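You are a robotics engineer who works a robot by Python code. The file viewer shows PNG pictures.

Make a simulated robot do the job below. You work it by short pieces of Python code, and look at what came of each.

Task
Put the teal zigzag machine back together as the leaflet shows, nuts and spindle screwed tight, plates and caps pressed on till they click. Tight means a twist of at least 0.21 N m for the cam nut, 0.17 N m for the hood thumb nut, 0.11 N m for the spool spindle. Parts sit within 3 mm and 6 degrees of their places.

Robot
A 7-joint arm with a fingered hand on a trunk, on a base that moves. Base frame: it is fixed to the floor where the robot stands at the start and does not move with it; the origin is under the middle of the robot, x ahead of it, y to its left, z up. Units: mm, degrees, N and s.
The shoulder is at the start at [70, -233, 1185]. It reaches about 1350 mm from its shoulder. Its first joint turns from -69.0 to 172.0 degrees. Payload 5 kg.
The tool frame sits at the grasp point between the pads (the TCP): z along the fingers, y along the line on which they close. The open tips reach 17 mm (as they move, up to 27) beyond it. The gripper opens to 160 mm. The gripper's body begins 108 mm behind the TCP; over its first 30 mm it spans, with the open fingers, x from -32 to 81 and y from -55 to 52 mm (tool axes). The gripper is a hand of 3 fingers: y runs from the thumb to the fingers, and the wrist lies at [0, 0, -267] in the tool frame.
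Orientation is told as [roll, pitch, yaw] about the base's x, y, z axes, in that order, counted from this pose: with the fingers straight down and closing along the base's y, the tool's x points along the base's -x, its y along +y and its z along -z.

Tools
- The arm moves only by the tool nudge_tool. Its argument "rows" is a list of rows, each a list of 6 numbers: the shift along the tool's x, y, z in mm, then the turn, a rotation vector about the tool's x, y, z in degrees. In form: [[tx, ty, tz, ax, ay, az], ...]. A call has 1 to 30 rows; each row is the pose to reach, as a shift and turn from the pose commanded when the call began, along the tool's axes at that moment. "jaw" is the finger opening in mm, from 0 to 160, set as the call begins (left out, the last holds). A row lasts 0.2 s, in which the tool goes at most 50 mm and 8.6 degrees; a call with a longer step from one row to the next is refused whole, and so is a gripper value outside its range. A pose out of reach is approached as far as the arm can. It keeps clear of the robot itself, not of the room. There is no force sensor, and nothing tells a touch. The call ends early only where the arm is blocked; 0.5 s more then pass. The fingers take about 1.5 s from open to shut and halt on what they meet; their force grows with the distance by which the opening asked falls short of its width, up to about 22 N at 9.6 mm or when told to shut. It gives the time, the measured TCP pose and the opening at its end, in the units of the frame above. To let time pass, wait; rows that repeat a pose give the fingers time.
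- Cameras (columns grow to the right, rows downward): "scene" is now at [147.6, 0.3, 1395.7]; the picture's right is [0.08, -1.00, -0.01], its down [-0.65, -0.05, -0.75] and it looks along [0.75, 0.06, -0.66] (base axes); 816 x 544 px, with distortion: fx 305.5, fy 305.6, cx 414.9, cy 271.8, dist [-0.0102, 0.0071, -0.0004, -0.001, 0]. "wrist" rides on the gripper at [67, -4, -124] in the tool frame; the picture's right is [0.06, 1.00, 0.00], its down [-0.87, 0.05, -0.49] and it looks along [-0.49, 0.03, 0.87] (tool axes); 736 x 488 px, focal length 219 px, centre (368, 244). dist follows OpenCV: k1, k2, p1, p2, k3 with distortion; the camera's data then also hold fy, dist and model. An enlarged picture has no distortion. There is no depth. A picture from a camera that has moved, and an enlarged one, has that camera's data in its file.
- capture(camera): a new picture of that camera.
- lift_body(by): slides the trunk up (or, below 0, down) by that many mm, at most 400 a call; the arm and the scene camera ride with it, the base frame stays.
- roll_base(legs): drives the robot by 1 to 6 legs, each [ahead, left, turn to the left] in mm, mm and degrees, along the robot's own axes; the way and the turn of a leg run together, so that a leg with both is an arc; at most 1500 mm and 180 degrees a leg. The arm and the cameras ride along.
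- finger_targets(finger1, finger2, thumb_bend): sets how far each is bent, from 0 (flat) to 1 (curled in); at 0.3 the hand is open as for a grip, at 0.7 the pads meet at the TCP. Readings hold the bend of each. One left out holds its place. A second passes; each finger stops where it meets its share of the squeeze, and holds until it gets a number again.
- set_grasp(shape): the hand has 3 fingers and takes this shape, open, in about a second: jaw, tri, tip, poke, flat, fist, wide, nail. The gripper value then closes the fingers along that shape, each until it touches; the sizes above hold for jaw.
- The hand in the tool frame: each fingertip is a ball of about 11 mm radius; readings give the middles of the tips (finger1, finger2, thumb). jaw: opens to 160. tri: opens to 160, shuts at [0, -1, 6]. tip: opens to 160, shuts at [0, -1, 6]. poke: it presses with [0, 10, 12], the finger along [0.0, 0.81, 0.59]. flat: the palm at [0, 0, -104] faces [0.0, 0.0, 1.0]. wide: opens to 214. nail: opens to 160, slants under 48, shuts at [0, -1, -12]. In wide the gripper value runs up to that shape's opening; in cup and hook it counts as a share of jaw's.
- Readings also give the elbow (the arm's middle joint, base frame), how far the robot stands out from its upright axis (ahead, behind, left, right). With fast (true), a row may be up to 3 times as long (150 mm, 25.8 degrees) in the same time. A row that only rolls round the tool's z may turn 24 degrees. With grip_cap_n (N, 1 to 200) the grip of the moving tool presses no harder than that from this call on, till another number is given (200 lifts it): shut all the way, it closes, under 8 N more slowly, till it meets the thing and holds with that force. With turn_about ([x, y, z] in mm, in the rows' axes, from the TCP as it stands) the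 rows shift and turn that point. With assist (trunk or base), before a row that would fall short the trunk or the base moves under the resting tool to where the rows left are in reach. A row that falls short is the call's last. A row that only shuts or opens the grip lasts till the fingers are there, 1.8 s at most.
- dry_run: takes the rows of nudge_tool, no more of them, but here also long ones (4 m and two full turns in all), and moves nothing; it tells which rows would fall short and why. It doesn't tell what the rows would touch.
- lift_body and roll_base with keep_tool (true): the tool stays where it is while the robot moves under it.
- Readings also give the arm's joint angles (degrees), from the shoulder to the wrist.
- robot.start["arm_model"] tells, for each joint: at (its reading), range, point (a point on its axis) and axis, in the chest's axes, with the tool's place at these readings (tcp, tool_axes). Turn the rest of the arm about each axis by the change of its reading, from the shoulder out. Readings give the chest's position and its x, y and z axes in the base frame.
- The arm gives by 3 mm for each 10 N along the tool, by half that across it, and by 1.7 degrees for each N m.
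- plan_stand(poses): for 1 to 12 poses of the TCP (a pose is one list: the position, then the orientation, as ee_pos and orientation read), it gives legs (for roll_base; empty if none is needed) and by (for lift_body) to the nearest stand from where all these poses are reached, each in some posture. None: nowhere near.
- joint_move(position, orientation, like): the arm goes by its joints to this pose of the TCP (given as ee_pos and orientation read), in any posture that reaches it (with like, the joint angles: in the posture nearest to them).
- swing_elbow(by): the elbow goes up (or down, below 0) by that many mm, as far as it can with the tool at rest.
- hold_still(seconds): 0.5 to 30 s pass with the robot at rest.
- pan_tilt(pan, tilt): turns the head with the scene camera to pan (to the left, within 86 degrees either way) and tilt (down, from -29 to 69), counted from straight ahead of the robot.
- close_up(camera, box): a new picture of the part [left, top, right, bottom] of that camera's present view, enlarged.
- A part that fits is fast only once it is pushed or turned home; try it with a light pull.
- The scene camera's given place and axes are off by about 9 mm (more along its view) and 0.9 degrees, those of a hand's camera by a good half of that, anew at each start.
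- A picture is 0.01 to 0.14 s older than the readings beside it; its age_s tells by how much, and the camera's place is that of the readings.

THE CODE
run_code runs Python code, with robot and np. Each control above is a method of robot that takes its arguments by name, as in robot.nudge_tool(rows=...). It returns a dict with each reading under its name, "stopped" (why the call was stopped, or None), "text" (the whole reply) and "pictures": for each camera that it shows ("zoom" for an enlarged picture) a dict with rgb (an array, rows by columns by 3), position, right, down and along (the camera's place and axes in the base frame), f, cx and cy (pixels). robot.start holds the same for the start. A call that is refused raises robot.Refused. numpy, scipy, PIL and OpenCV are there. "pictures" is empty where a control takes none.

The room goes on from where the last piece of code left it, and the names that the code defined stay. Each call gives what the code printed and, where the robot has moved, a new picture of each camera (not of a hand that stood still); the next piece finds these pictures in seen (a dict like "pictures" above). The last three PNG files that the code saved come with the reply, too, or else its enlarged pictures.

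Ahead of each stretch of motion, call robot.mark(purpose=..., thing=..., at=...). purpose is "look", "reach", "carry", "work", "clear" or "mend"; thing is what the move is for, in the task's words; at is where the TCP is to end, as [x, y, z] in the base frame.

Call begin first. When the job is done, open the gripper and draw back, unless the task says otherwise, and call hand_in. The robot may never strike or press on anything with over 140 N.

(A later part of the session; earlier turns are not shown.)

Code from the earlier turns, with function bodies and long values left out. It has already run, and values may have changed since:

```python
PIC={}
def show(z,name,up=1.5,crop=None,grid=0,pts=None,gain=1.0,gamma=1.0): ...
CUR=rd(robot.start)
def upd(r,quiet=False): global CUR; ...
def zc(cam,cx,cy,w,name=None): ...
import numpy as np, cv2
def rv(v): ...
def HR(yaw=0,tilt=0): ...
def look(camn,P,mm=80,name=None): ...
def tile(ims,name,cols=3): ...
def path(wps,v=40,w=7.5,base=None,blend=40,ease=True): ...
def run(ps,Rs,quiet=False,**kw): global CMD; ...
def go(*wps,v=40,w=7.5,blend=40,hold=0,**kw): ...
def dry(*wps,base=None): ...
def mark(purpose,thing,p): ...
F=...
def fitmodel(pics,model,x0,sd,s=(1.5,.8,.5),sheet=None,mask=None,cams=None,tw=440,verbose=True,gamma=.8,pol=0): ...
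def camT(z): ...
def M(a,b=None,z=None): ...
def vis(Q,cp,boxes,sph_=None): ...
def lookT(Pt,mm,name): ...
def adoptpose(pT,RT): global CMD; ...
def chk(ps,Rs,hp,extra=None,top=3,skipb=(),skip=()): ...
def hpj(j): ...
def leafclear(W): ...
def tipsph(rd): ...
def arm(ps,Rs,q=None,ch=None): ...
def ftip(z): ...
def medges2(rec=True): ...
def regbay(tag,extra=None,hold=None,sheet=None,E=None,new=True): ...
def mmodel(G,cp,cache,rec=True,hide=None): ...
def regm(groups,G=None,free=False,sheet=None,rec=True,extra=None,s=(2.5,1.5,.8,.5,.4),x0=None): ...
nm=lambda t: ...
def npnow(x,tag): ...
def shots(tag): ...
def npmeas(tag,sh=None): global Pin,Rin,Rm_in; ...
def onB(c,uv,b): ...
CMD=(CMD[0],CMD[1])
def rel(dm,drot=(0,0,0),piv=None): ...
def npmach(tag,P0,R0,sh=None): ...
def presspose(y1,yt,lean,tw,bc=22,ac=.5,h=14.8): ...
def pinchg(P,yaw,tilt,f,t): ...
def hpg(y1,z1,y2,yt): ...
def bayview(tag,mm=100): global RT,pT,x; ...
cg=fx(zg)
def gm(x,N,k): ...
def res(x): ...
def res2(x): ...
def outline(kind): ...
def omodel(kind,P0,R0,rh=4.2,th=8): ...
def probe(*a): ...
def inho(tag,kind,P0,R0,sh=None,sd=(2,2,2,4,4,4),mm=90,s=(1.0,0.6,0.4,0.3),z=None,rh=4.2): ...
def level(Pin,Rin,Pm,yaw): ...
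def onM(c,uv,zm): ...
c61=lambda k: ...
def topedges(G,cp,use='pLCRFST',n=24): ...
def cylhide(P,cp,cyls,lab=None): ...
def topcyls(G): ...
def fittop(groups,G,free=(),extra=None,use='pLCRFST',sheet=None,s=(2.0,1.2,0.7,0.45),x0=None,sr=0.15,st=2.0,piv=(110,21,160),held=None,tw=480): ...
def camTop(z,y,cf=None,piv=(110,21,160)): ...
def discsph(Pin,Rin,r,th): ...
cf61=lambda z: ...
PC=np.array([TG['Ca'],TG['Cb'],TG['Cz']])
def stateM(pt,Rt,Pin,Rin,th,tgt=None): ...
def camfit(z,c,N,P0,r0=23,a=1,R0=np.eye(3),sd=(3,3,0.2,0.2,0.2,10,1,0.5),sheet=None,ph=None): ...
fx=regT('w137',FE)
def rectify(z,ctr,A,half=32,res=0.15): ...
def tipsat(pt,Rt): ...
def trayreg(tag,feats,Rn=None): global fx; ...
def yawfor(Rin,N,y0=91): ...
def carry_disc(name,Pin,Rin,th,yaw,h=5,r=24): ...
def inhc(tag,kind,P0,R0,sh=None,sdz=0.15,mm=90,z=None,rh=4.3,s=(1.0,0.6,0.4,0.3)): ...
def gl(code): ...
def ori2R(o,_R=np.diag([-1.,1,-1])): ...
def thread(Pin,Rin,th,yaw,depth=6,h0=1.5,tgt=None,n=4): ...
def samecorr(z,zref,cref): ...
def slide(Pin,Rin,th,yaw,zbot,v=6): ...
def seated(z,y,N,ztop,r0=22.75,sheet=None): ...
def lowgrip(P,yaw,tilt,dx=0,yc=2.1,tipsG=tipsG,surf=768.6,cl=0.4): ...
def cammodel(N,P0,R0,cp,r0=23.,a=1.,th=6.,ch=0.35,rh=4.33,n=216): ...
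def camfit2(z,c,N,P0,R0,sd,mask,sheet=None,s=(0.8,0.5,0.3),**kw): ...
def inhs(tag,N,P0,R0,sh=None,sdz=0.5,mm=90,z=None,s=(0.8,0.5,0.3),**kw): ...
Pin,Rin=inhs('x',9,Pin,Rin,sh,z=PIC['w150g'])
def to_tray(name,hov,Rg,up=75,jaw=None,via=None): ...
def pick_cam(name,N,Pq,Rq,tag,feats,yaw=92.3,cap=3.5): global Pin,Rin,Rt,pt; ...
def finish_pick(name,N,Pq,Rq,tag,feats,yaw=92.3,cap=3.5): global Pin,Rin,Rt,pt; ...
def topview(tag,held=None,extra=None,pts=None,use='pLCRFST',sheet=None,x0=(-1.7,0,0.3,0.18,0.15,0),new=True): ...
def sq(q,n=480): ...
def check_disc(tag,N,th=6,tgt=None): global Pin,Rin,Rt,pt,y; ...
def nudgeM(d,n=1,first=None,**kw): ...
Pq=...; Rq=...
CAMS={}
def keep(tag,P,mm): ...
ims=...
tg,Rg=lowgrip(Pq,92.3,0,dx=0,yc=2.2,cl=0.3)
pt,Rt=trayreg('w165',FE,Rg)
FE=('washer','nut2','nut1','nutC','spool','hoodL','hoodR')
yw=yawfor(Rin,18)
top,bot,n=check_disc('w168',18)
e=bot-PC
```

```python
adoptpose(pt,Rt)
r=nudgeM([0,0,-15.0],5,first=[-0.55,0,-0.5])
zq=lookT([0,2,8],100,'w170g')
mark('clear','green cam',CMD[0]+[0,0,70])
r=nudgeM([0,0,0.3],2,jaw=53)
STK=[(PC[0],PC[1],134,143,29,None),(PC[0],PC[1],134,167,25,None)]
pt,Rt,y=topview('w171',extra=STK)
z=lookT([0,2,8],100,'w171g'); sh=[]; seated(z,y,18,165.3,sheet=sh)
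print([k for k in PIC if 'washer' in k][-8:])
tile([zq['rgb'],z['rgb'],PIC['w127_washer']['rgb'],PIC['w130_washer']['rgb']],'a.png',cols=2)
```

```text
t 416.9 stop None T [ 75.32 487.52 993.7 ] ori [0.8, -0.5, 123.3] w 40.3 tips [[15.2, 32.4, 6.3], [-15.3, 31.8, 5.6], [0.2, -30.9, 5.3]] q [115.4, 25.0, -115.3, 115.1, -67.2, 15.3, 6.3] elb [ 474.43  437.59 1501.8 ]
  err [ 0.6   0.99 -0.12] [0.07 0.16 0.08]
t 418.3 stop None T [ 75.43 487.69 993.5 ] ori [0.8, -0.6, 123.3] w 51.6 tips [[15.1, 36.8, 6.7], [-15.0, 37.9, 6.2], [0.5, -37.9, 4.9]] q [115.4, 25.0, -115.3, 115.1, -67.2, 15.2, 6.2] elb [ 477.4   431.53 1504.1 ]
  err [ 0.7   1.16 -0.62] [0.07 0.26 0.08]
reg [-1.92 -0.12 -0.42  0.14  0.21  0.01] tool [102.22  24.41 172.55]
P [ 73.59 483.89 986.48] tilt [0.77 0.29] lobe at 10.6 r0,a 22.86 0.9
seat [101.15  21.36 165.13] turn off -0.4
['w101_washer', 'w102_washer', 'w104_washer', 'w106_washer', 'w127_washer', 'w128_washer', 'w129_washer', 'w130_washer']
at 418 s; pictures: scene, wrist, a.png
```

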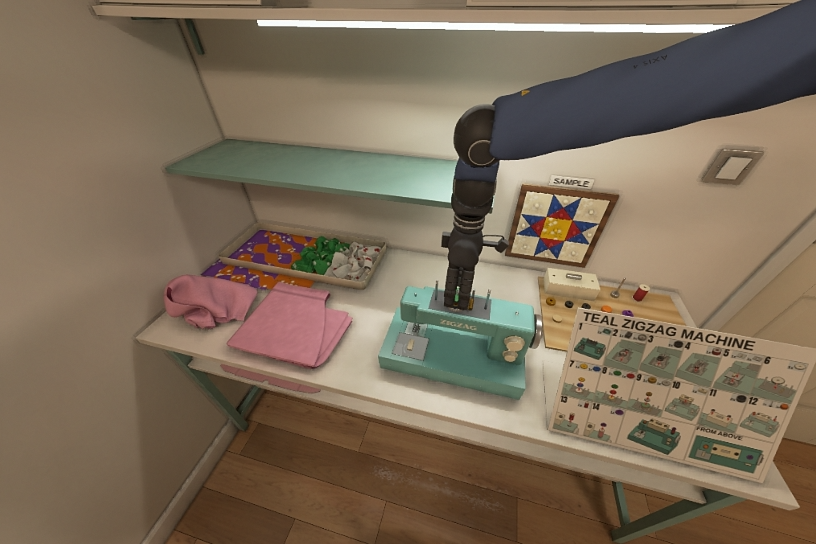

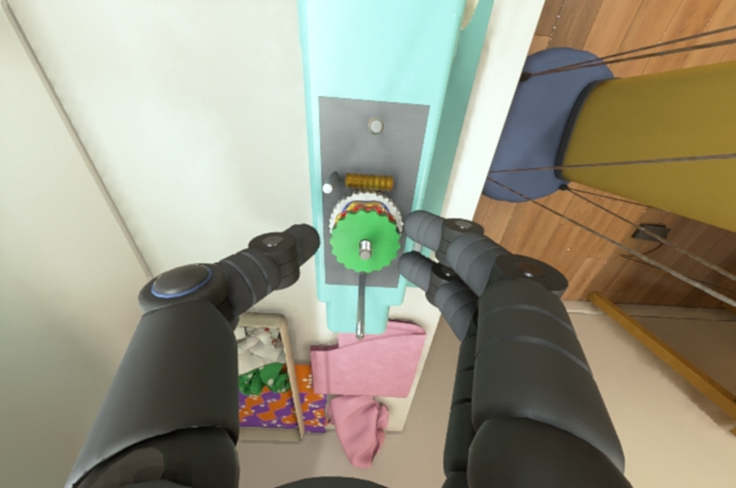

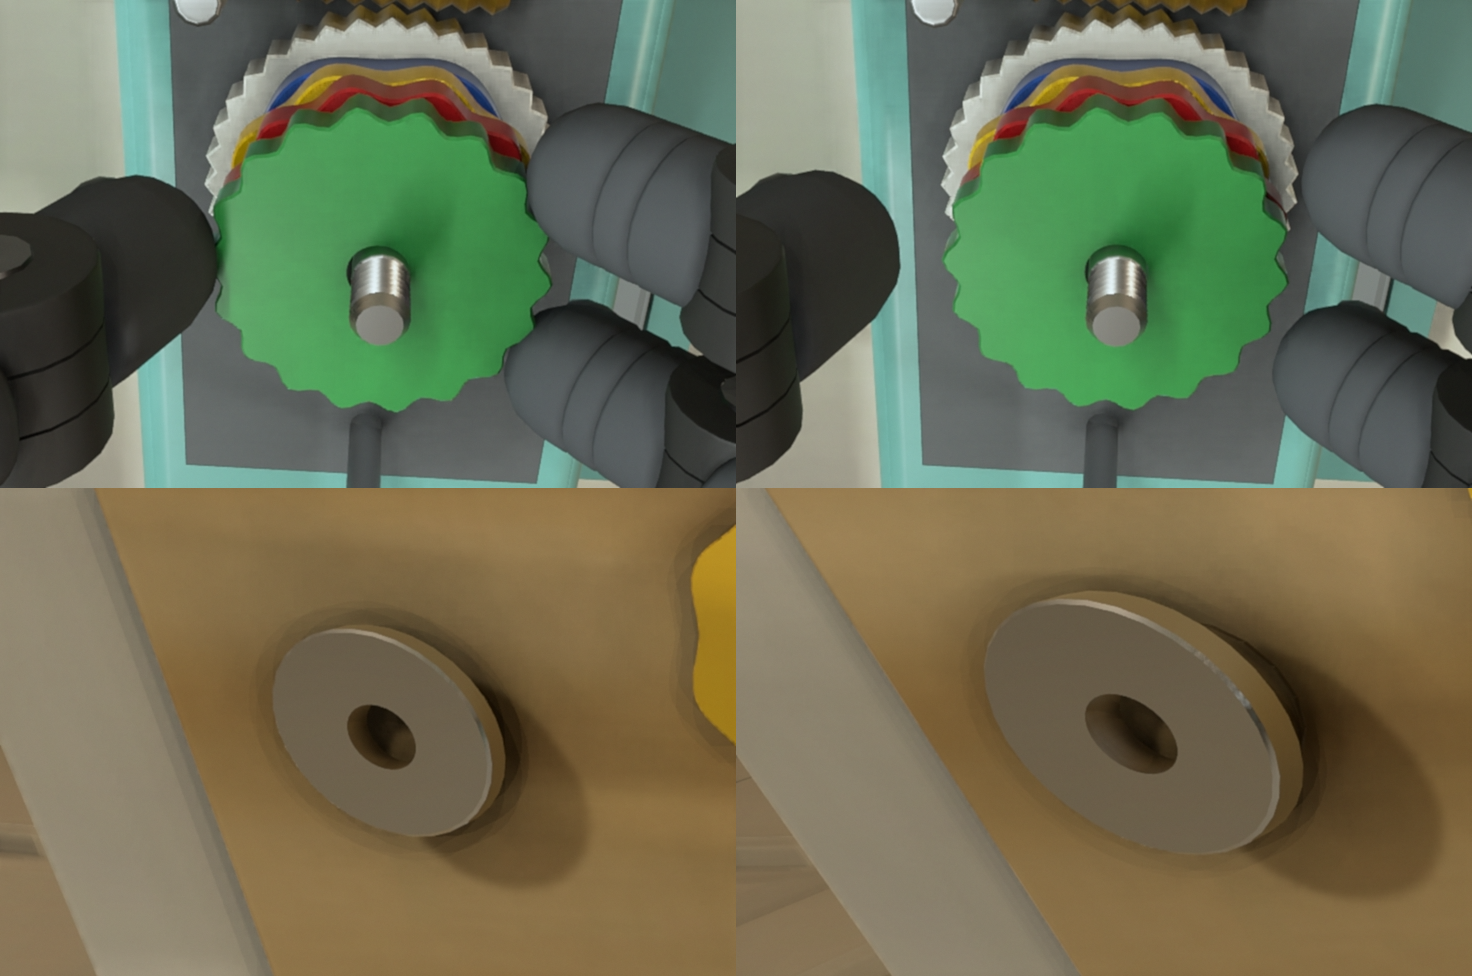

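```python
adoptpose(pt,Rt)
Rg=HR(92.3,0); hov=np.array([727,691.5,808.])
p0=CMD[0]
wps=[(np.array([p0[0],p0[1],1062]),Rt),(np.array([330,610,1062.]),Rg),(np.array([660,680,950.]),Rg),(hov+[-3,0,50],Rg),(hov,Rg)]
d=dry(*wps); ps,Rs=path(wps,blend=30); print(chk(ps,Rs,hpj(50),top=3)); A=arm(ps,Rs); print(min(leafclear(a[3]) for a in A), np.round(A[-1][0]),len(ps))
assert 'every row is in reach' in d['text']
mark('reach','washer',hov)
r=run(ps[:3],Rs[:3]) if False else None
```

```text
every row is in reach
fingertips at the last pose, as now bent (base frame): [[947.0, -290.0, 801.0], [930.0, -265.0, 802.0], [1001.0, -236.0, 804.0]]
[(20.9, 'f2tip', 'postC', 1), (22.5, 'f1tip', 'tray', 24), (22.9, 'thtip', 'foll', 1)]
165.06282431227305 [ 108.   59. -141.   74.  -59.   18.  -66.] 24
at 418 s; pictures: scene, wrist
```

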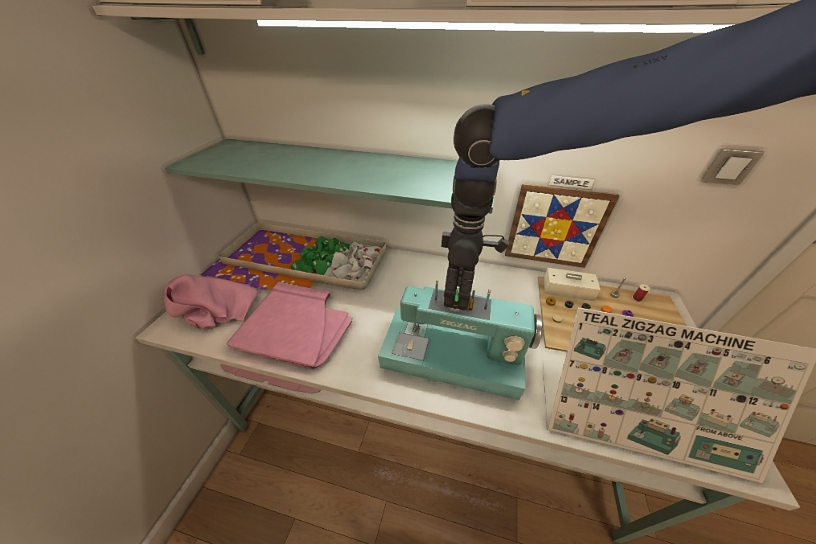

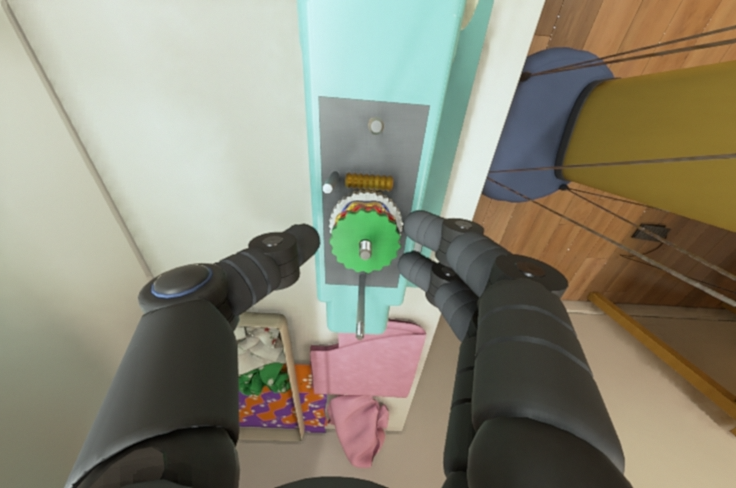

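```python
r=go(*wps,blend=30)
pt,Rt=trayreg('w172',FE+('purple',),Rg)
z=look('wrist',F['washer'][0],50,'w172r'); show(z,'a.png',up=1.5)
print(F['purple'])
```

```text
t 423.6 stop None T [727.09 691.79 809.5 ] ori [-0.2, -0.2, 123.9] w 51.7 tips [[15.1, 36.8, 6.7], [-15.0, 37.9, 6.2], [0.0, -39.2, 4.7]] q [102.0, 63.0, -125.5, 74.5, -67.0, 11.4, -70.1] elb [ 788.1   288.65 1329.6 ]
  err [0.09 0.29 1.5 ] [ 0.19  0.21 -0.  ]
regT [ 1.31  0.08 -1.5   0.02 -0.02  0.07] [('washer', 1.0), ('nut2', 1.0), ('purple', 3.1)]
tool [727.33 690.95 808.46] [ 0.19  0.16 -0.09]
(array([596.14, 754.25, 781.34]), 2.7, 1)
at 424 s; pictures: scene, wrist, a.png
```

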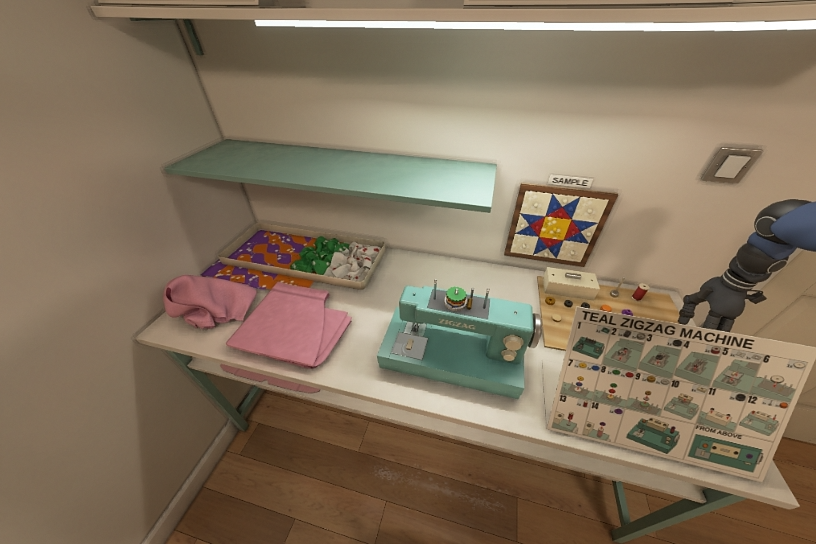

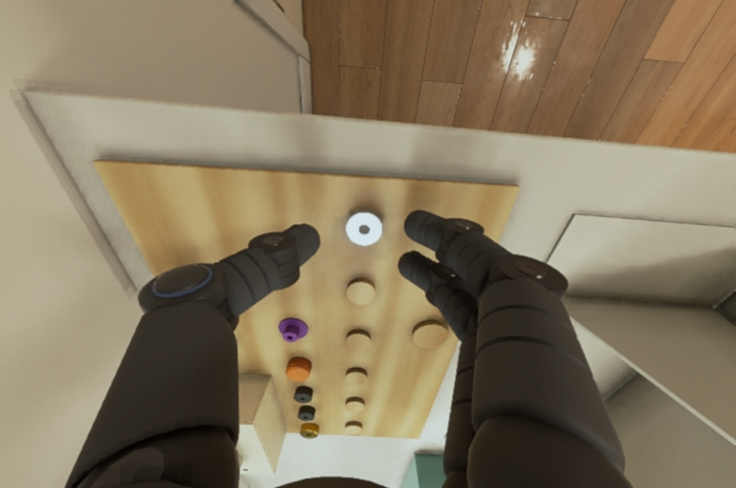

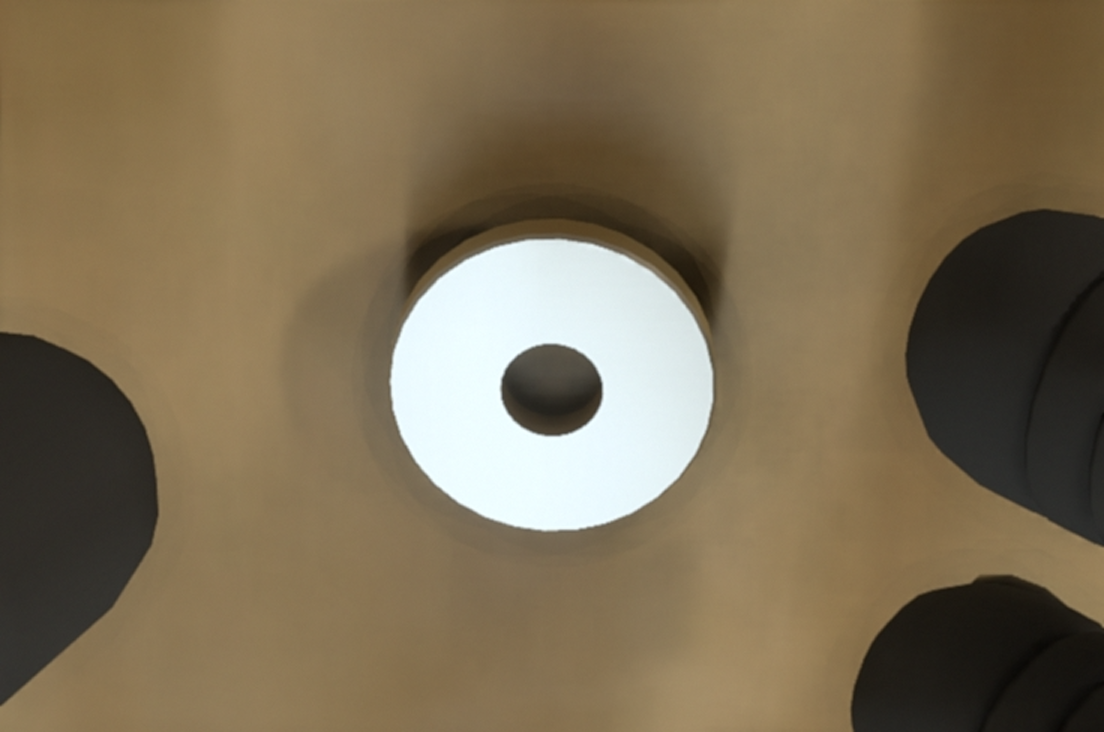

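```python
def roundfit(pics,cams,rings,P0,sd,sheet=None,s=(1.5,0.8,0.5,0.3),R0_=np.eye(3),free=(),mask=None):
    """rings: (r,depth,'a'|'n'|'f'); free: list of (ring indices, 0 for r or 1 for depth, sd)"""
    u=np.linspace(0,2*np.pi,48,endpoint=False); H=np.c_[np.cos(u),np.sin(u),0*u]; Ht=np.c_[-np.sin(u),np.cos(u),0*u]
    def rg(x):
        q=[list(r_) for r_ in rings]
        for i,(idx,w_,_) in enumerate(free):
            for j in idx: q[j][w_]+=x[5+i]
        return q
    def m(x,c):
        R=rv(np.array([x[3],x[4],0.]))@R0_; O=P0+x[:3]; cl=R0_.T@(np.array(c['position'])-P0); out=[]
        for (r0,d0,k),(r_,d_,_) in zip(rings,rg(x)):
            fa=((cl-H*r0)*H).sum(1)/np.linalg.norm(cl)
            if k=='h':   # lower rim of a hole, seen through the top opening
                B=H*r0+[0,0,-d0]; q=B+(cl-B)*(d0/(cl[2]+d0)); sel=np.hypot(q[:,0],q[:,1])<r0-0.4
            else: sel=np.ones(48,bool) if k=='a' else fa>0.03 if k=='n' else fa<-0.03
            if sel.any(): out.append(np.array([O+(H[sel]*r_+[0,0,-d_])@R.T,Ht[sel]@R.T]))
        return out
    x=fitmodel(pics,m,np.zeros(5+len(free)),np.r_[sd,[f[2] for f in free]],s=s,cams=cams,sheet=sheet,mask=mask,tw=480,verbose=False)
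    return P0+x[:3],rv(np.array([x[3],x[4],0.]))@R0_,[(round(a,2),round(b,2),k) for a,b,k in rg(x)]
sh=[]
Pp,Rp,rp=roundfit([PIC['w127g'],PIC['w164_pu']],[cg,CAMS['w164_pu']],[(2.9,0,'a'),(7.2,0,'f'),(15,9.5,'f')],np.array([596.3,755.3,781.3]),(2,2,1,0.1,0.1),sh,free=[((0,),0,.5),((1,),0,1),((2,),0,1),((2,),1,2)],s=(2,1.2,0.7,0.4)); print(Pp,rp)
tile(sh,'a.png')
```

```text
[596.33 754.52 782.03] [(np.float64(3.23), 0, 'a'), (np.float64(7.77), 0, 'f'), (np.float64(15.85), np.float64(10.33), 'f')]
at 424 s; pictures: a.png
```

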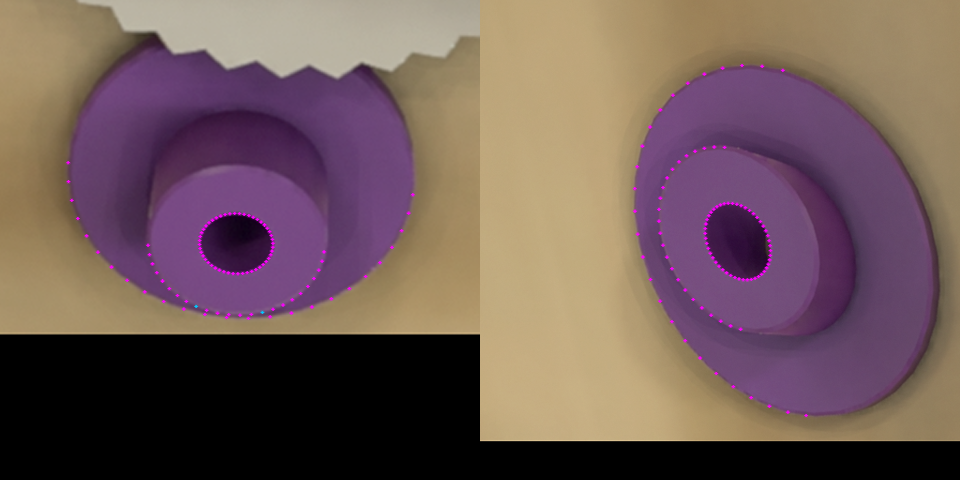

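```python
F['purple']=(Pp,3.2,1); FE=FE+('purple',)
pt,Rt=trayreg('w172',FE,Rg)
z=PIC['w172r']; sh=[]
WR_=[(4.3,0,'a'),(13.7,0,'a'),(14,3,'n'),(4.3,3.3,'h')]
Pw,Rw,rw=roundfit([z],[fx(z)],WR_,F['washer'][0].copy(),(2,2,0.1,0.1,0.1),sh,free=[((0,3),0,.5),((1,2),0,1),((2,3),1,1.5)],s=(0.8,0.5,0.3)); print(Pw,rw)
tile(sh,'a.png',cols=1)
```

```text
regT [ 1.42  0.1  -0.7   0.03 -0.11  0.08] [('washer', 0.8), ('nut2', 1.4), ('purple', 3.0)]
tool [727.61 691.   809.16] [ 0.2   0.08 -0.09]
[726.5  689.36 779.66] [(np.float64(4.29), 0, 'a'), (np.float64(13.54), 0, 'a'), (np.float64(13.84), np.float64(3.57), 'n'), (np.float64(4.29), np.float64(3.87), 'h')]
at 424 s; pictures: a.png
```

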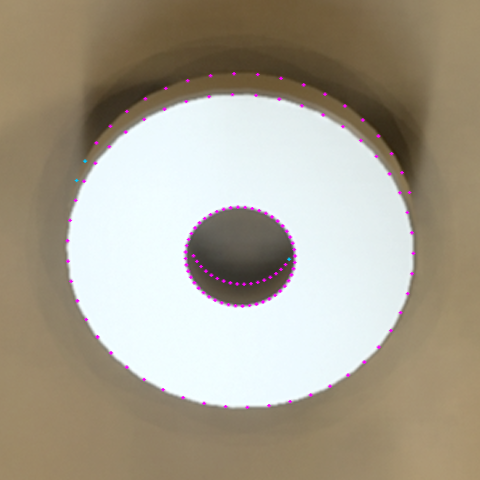

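```python
WR_=[(4.3,0,'a'),(13.57,0,'a'),(13.9,3.6,'n'),(4.3,3.9,'h')]
tipsW=np.array([[15,20,5.9],[-15,20,5.9],[0,-22,4.8]])
tg,Rg=lowgrip(Pw,92.3,0,dx=0,yc=2.6,cl=0.3,tipsG=tipsW)
adoptpose(pt,Rt); mark('reach','washer',tg)
r=go((tg+[0.5,0,0],Rt),v=8,jaw=34,grip_cap_n=3)
pt,Rt=trayreg('w173',FE,Rg); print('off',pt-tg); print(tipsat(pt,Rt))
def inround(tag,rings,P0,R0_,sh=None,sd=(2,2,0.5,3,3),mm=60,z=None,s=(1.5,0.8,0.5,0.3),grow=0.6):
    if z is None: z=lookT(list(P0),mm,tag)
    c=camT(z); S=tipsph(z['rd']).copy(); S[:,3]+=grow
    P,R,_=roundfit([z],[c],rings,P0,sd,sh,s,R0_,mask=lambda P,c:vis(P,c['position'],{},S))
    print('in hand',P,'tilt',np.degrees(np.arcsin(R[:2,2]))); return P,R
sh=[]; Pin,Rin=Rt.T@(Pw-pt),Rt.T@Rw; print(Pin); Pin,Rin=inround('w173g',WR_,Pin,Rin,sh,sd=(2,2,2,0.2,0.2))
tile([sq(sh[0],488),PIC['w173g']['rgb'][:,124:612]],'a.png',cols=2)
```

```text
t 424.9 stop None T [724.89 691.26 786.3 ] ori [-0.2, -0.2, 123.8] w 35.1 tips [[14.7, 27.8, 6.4], [-14.7, 29.0, 5.8], [0.2, -28.5, 5.6]] q [99.8, 62.4, -125.2, 73.7, -65.1, 11.3, -69.9] elb [ 781.86  293.77 1317.8 ]
  err [-2.01 -0.62 -0.89] [-0.01  0.13 -0.01]
regT [ 1.54 -1.08  0.73  0.04 -0.16  0.07] [('washer', 0.9), ('nut2', 0.4), ('nut1', 0.5), ('nutC', 0.7), ('purple', 3.9)]
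tool [726.13 692.75 786.71] [-0.24 -0.01 -0.07]
off [-0.27  0.87 -0.48]
[[741.9  665.58 780.16]
 [712.57 663.24 780.75]
 [725.22 721.27 781.26]]
[0.24 3.45 7.03]
in hand [0.   3.41 7.44] tilt [ 0.01 -0.22]
at 425 s; pictures: scene, wrist, a.png
```

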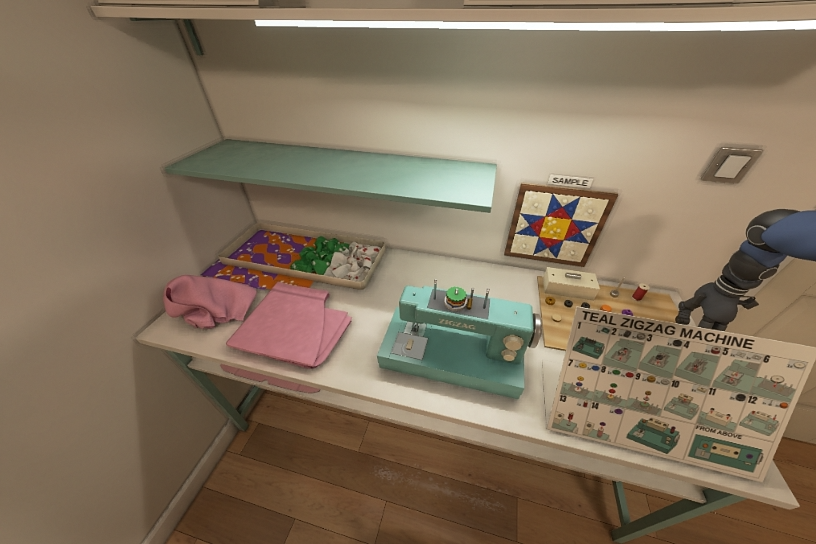

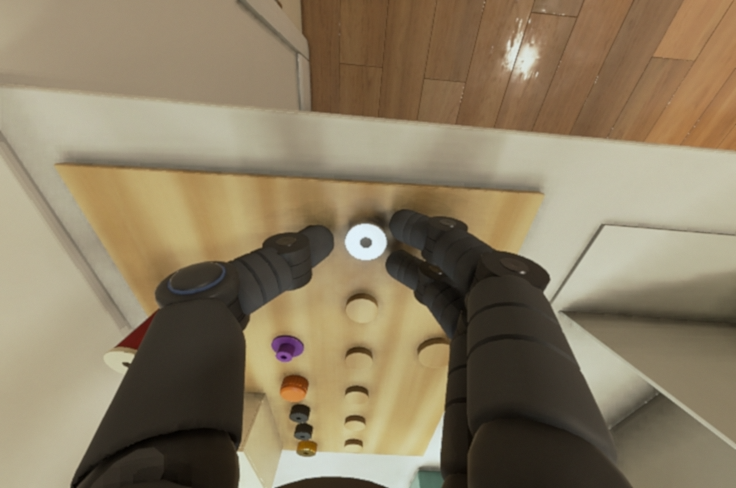

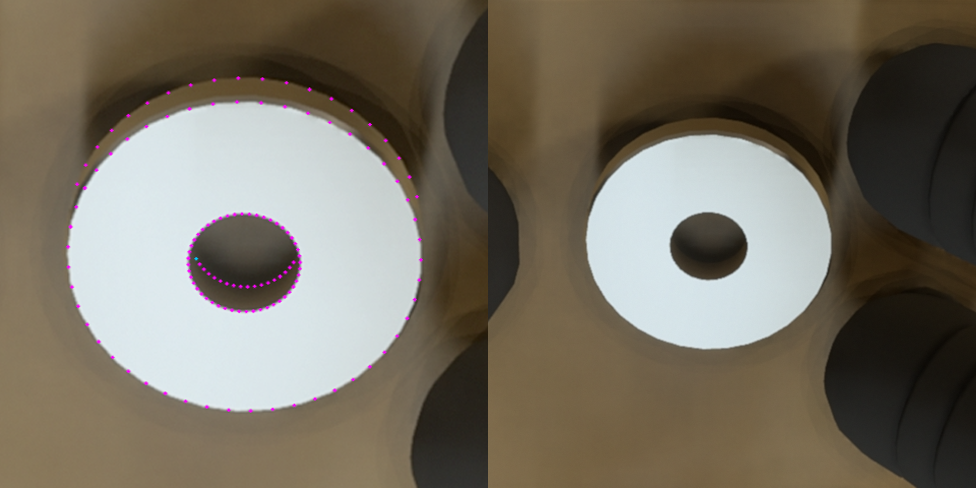

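```python
adoptpose(pt,Rt)
r=run([pt+[0,-0.7,0.1]],[Rt],jaw=0,grip_cap_n=3)
sh=[]; Pin,Rin=inround('w174g',WR_,Pin,Rin,sh,sd=(2,2,0.7,2,2))
print((np.array(CUR['fingertips'])-Pin)@Rin[:,2])
z=lookT([0,0,6],80,'w174h'); show(z,'a.png',up=1.5)
```

```text
t 426.4 stop None T [725.74 690.15 787.2 ] ori [-0.3, -0.2, 123.8] w 18.6 tips [[14.5, 20.4, 5.8], [-15.1, 20.0, 5.7], [-0.3, -21.0, 5.4]] q [99.8, 62.5, -125.2, 74.0, -65.1, 11.1, -69.8] elb [ 786.08  291.65 1319.3 ]
  err [-0.39 -1.9   0.39] [-0.02  0.2  -0.03]
in hand [0.62 2.77 7.57] tilt [ 0.01 -0.35]
[1.66 1.76 2.31]
at 426 s; pictures: scene, wrist, a.png
```

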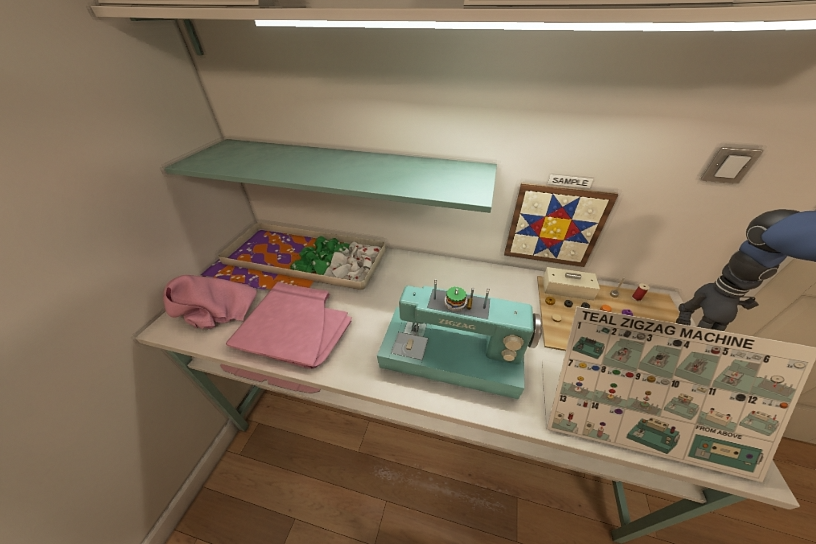

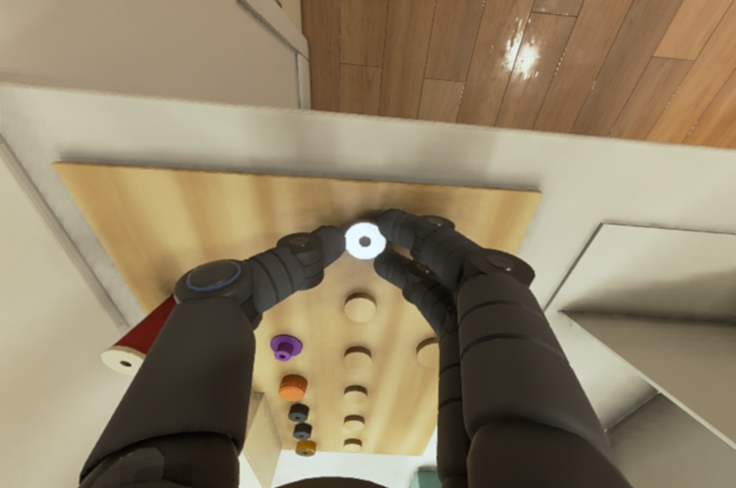

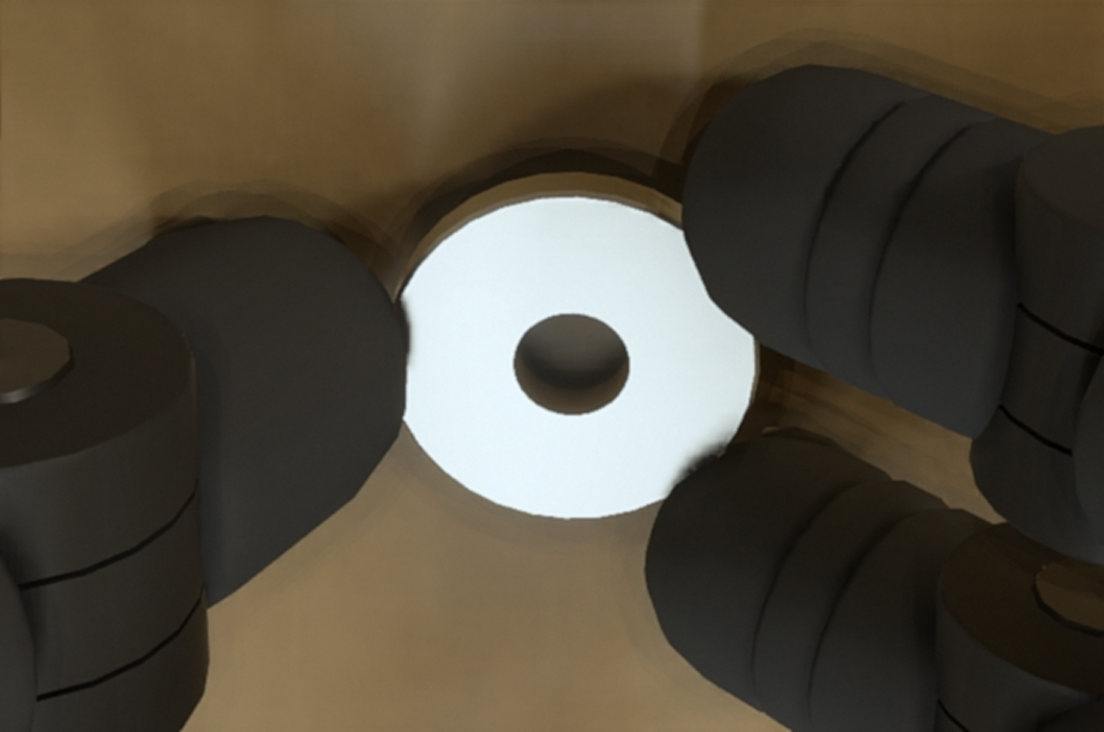

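```python
mark('carry','washer',M(PC+[0,0,16]))
r=go((CMD[0]+[-3,0,22],CMD[1]),v=8)
sh=[]; Pin,Rin=inround('w175g',WR_,Pin,Rin,sh,sd=(2,2,1.5,3,3))
print((tipsW-Pin)@Rin[:,2])
tile(sh,'a.png',cols=1)
```

```text
t 427.7 stop None T [723.45 691.21 808.2 ] ori [-0.3, -0.2, 123.8] w 18.6 tips [[14.5, 20.4, 5.8], [-14.8, 19.2, 6.0], [-0.3, -21.0, 5.4]] q [101.5, 63.0, -124.6, 74.8, -67.2, 10.9, -69.8] elb [ 785.5   290.71 1327.9 ]
  err [ 0.32 -0.84 -0.61] [-0.02  0.2  -0.03]
in hand [0.55 2.6  7.86] tilt [ 1.13 -2.47]
[1.5  0.9  4.11]
at 428 s; pictures: scene, wrist, a.png
```

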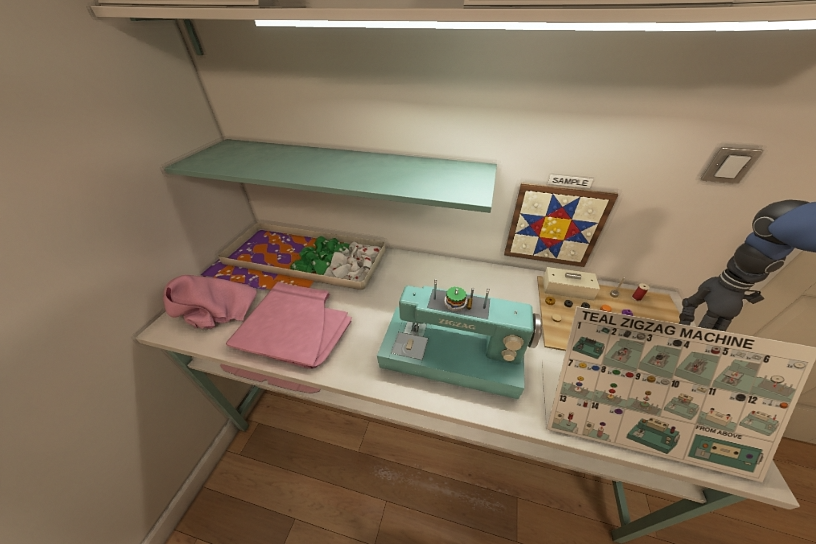

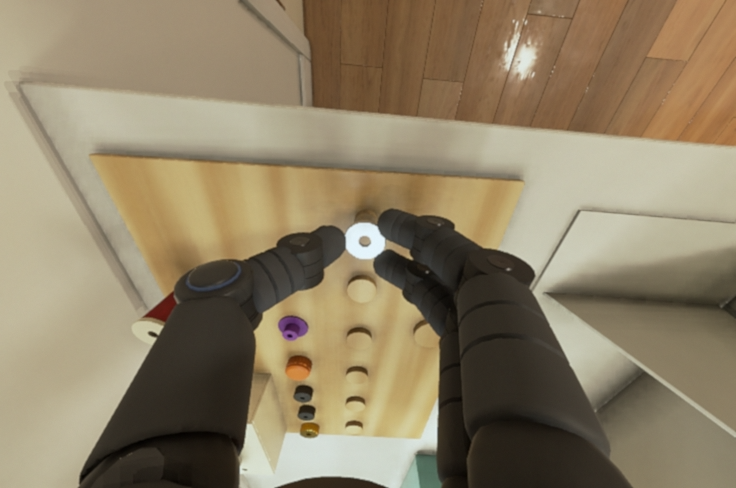

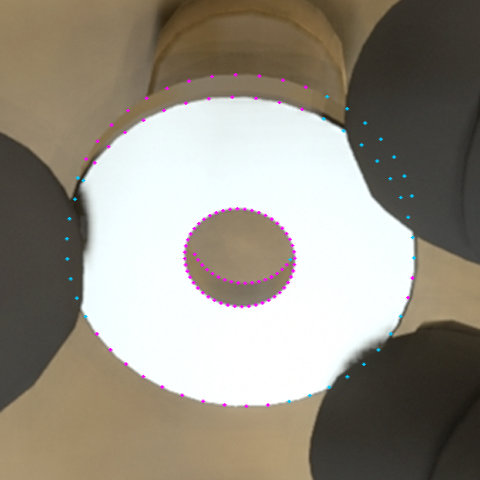

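```python
r=upd(robot.hold_still(seconds=1.0))
sh=[]; P1,R1=inround('w176g',WR_,Pin,Rin,sh,sd=(2,2,1.5,3,3))
print((tipsW-P1)@R1[:,2])
tile(sh,'a.png',cols=1)
```

```text
t 428.7 stop None T [723.59 691.24 808.  ] ori [-0.2, -0.2, 123.8] w 18.6 tips [[14.5, 20.4, 5.8], [-14.8, 19.2, 6.0], [-0.3, -21.0, 5.4]] q [101.5, 63.0, -124.7, 74.8, -67.2, 11.0, -69.8] elb [ 786.07  288.02 1325.3 ]
in hand [0.57 2.6  7.84] tilt [ 1.14 -2.54]
[1.45 0.85 4.11]
at 429 s; pictures: scene, wrist, a.png
```

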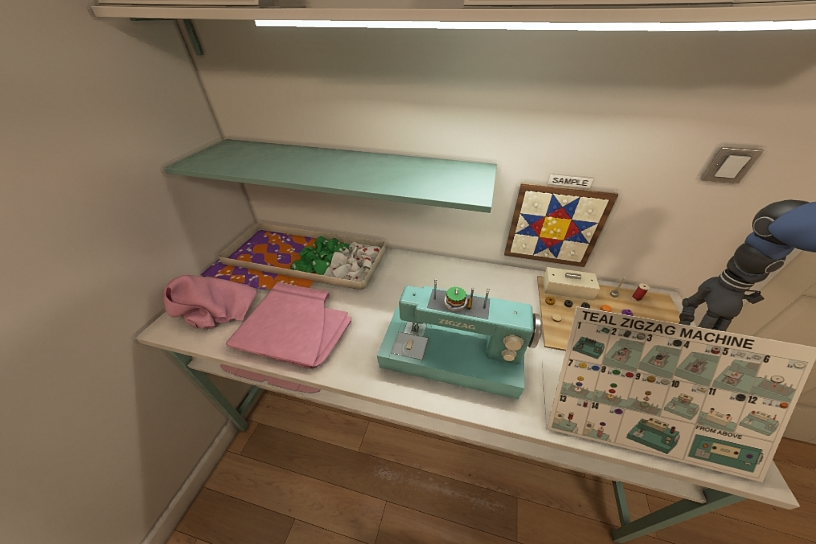

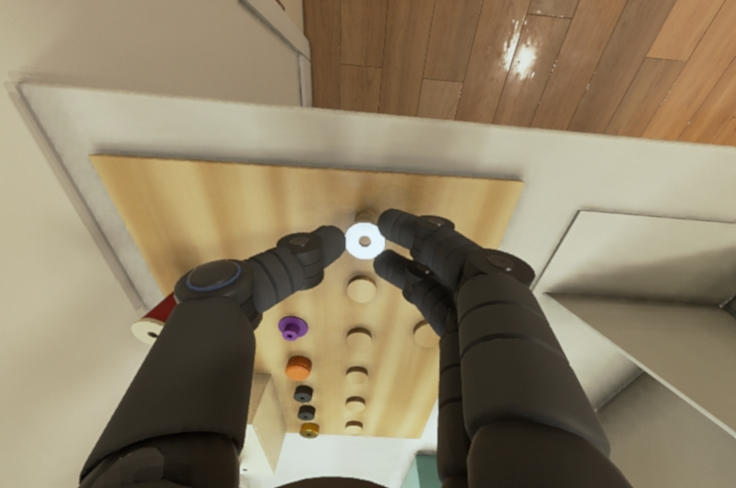

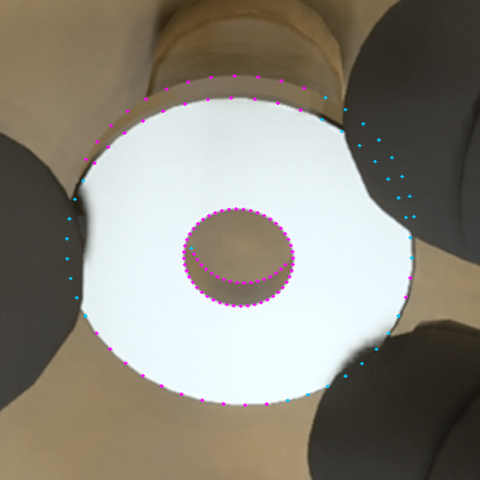

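```python
Pin,Rin=P1,R1
Rflat=np.diag([1.,-1,-1])
r=carry_disc('washer',Pin,Rflat,4,91,h=4.5,r=14)
def check_round(tag,rings,th,r,tgt=None,sdz=0.7,pts=None,mm=60,use='pLCRFST',sdt=2):
    global Pin,Rin,pt,Rt,y
    sh=[]; Pin,Rin=inround(tag+'g',rings,Pin,Rin,sh,sd=(2,2,sdz,sdt,sdt),mm=mm)
    pt,Rt,y=topview(tag,held=discsph(Pin,Rin,r,th),extra=STK,sheet=sh,pts=pts,use=use); out=stateM(pt,Rt,Pin,Rin,th,tgt)
    tile([sq(q) for q in (sh[0],sh[1],sh[2],sh[-1])],'a.png',cols=4); return out
check_round('w177',WR_,4,14)
```

```text
every row is in reach
fingertips at the last pose, as now bent (base frame): [[443.0, 168.0, 1012.0], [428.0, 193.0, 1012.0], [469.0, 202.0, 1013.0]]
[(33.2, 'f1tip', 'postR', 18), (34.6, 'f2tip', 'postC', 19), (57.8, 'f1d', 'leaf2', 13)]
168.57479851997013 [ 110.   27. -105.  114.  -78.   14.    5.]
part over postR by 40.51730067239458
t 433.7 stop None T [  75.54  483.86 1016.8 ] ori [0.0, -0.2, 122.7] w 0.0 tips [[15.1, 8.5, 6.3], [-15.5, 7.9, 5.8], [0.7, -6.9, 4.5]] q [117.9, 24.8, -115.5, 115.9, -67.4, 16.8, 7.6] elb [ 475.57  423.97 1524.4 ]
  err [ 2.02 -2.35 -1.  ] [-0.   0.2  0.1]
in hand [0.82 2.88 7.65] tilt [ 1.39 -2.88]
reg [-1.01 -0.67 -0.03  0.3   0.3   0.03] tool [103.01  22.12 196.13]
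part bottom - target [ 2.06 -2.09  4.39]  top-target [ 2.15 -1.87  8.39] tilt(a,b) [1.34 3.1 ]
at 440 s; pictures: scene, wrist, a.png
```

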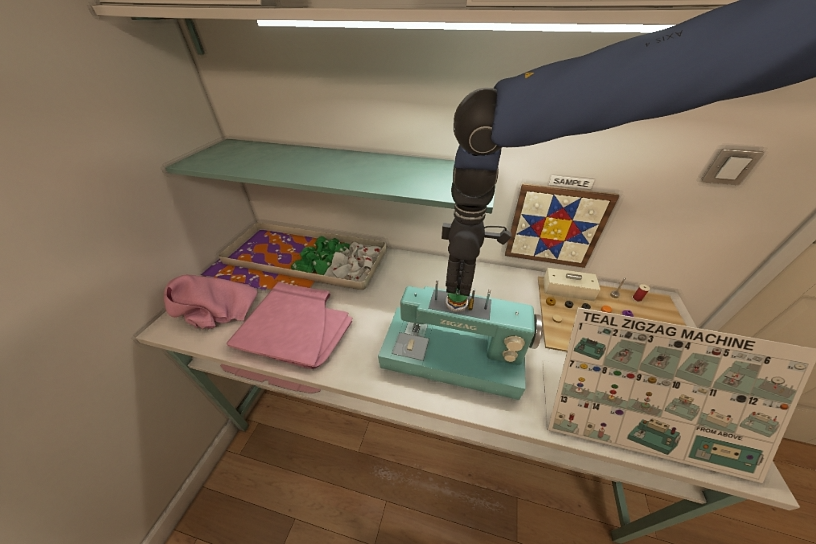

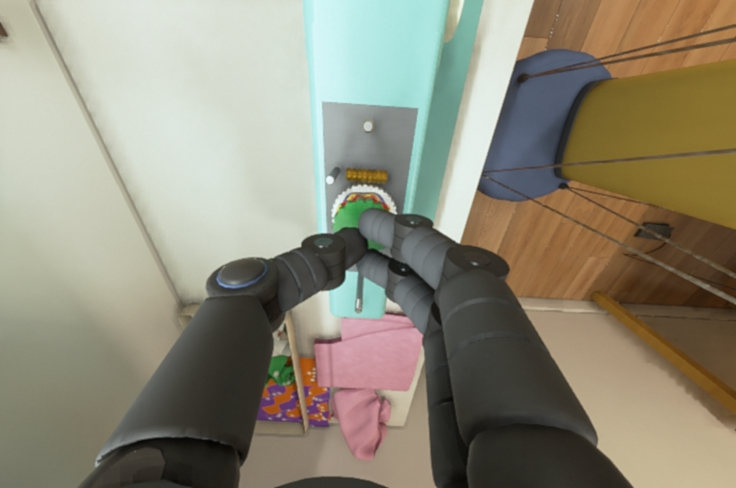

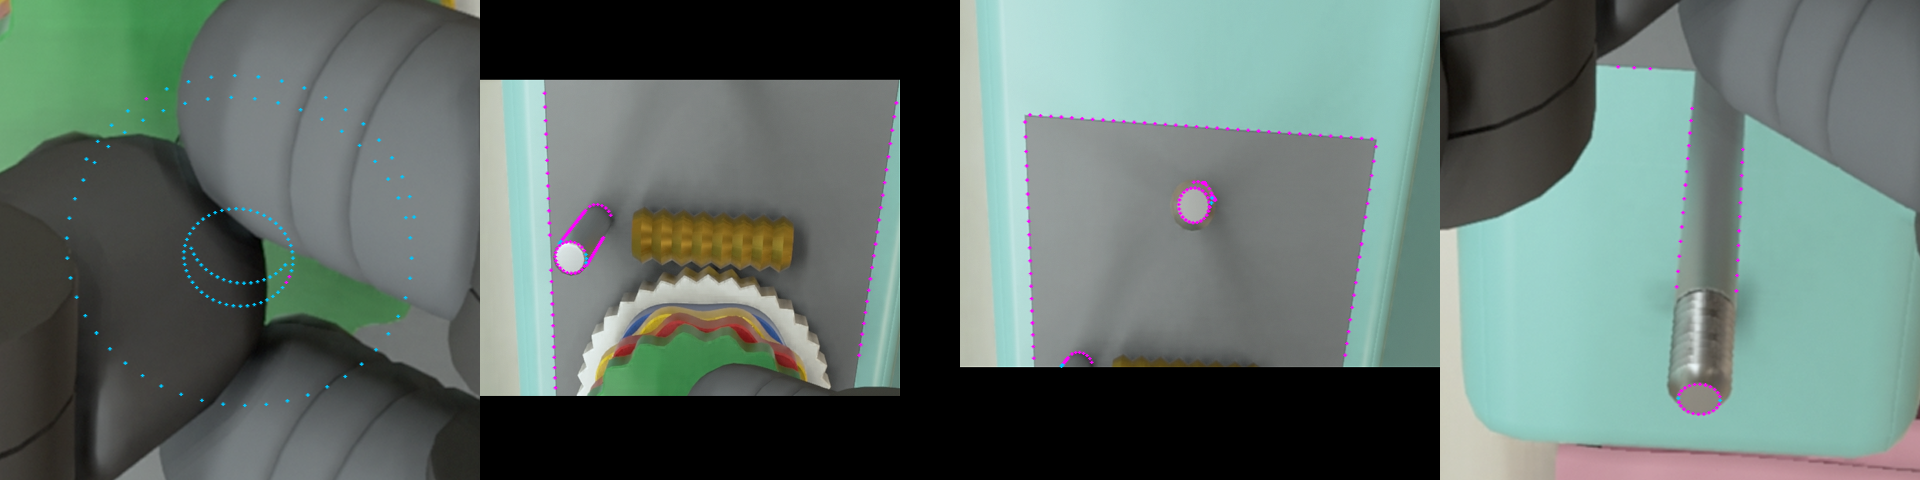

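```python
z1=zc('scene',600,310,200,'s178a'); show(z1,'a.png',up=2)
z2=zc('scene',460,330,260,'s178b'); show(z2,'b.png',up=2)
z3=zc('scene',520,450,420,'s178c'); show(z3,'c.png',up=2)
print(z3['rd']['time_s'])
```

```text
433.7
at 445 s; pictures: a.png, b.png, c.png
```

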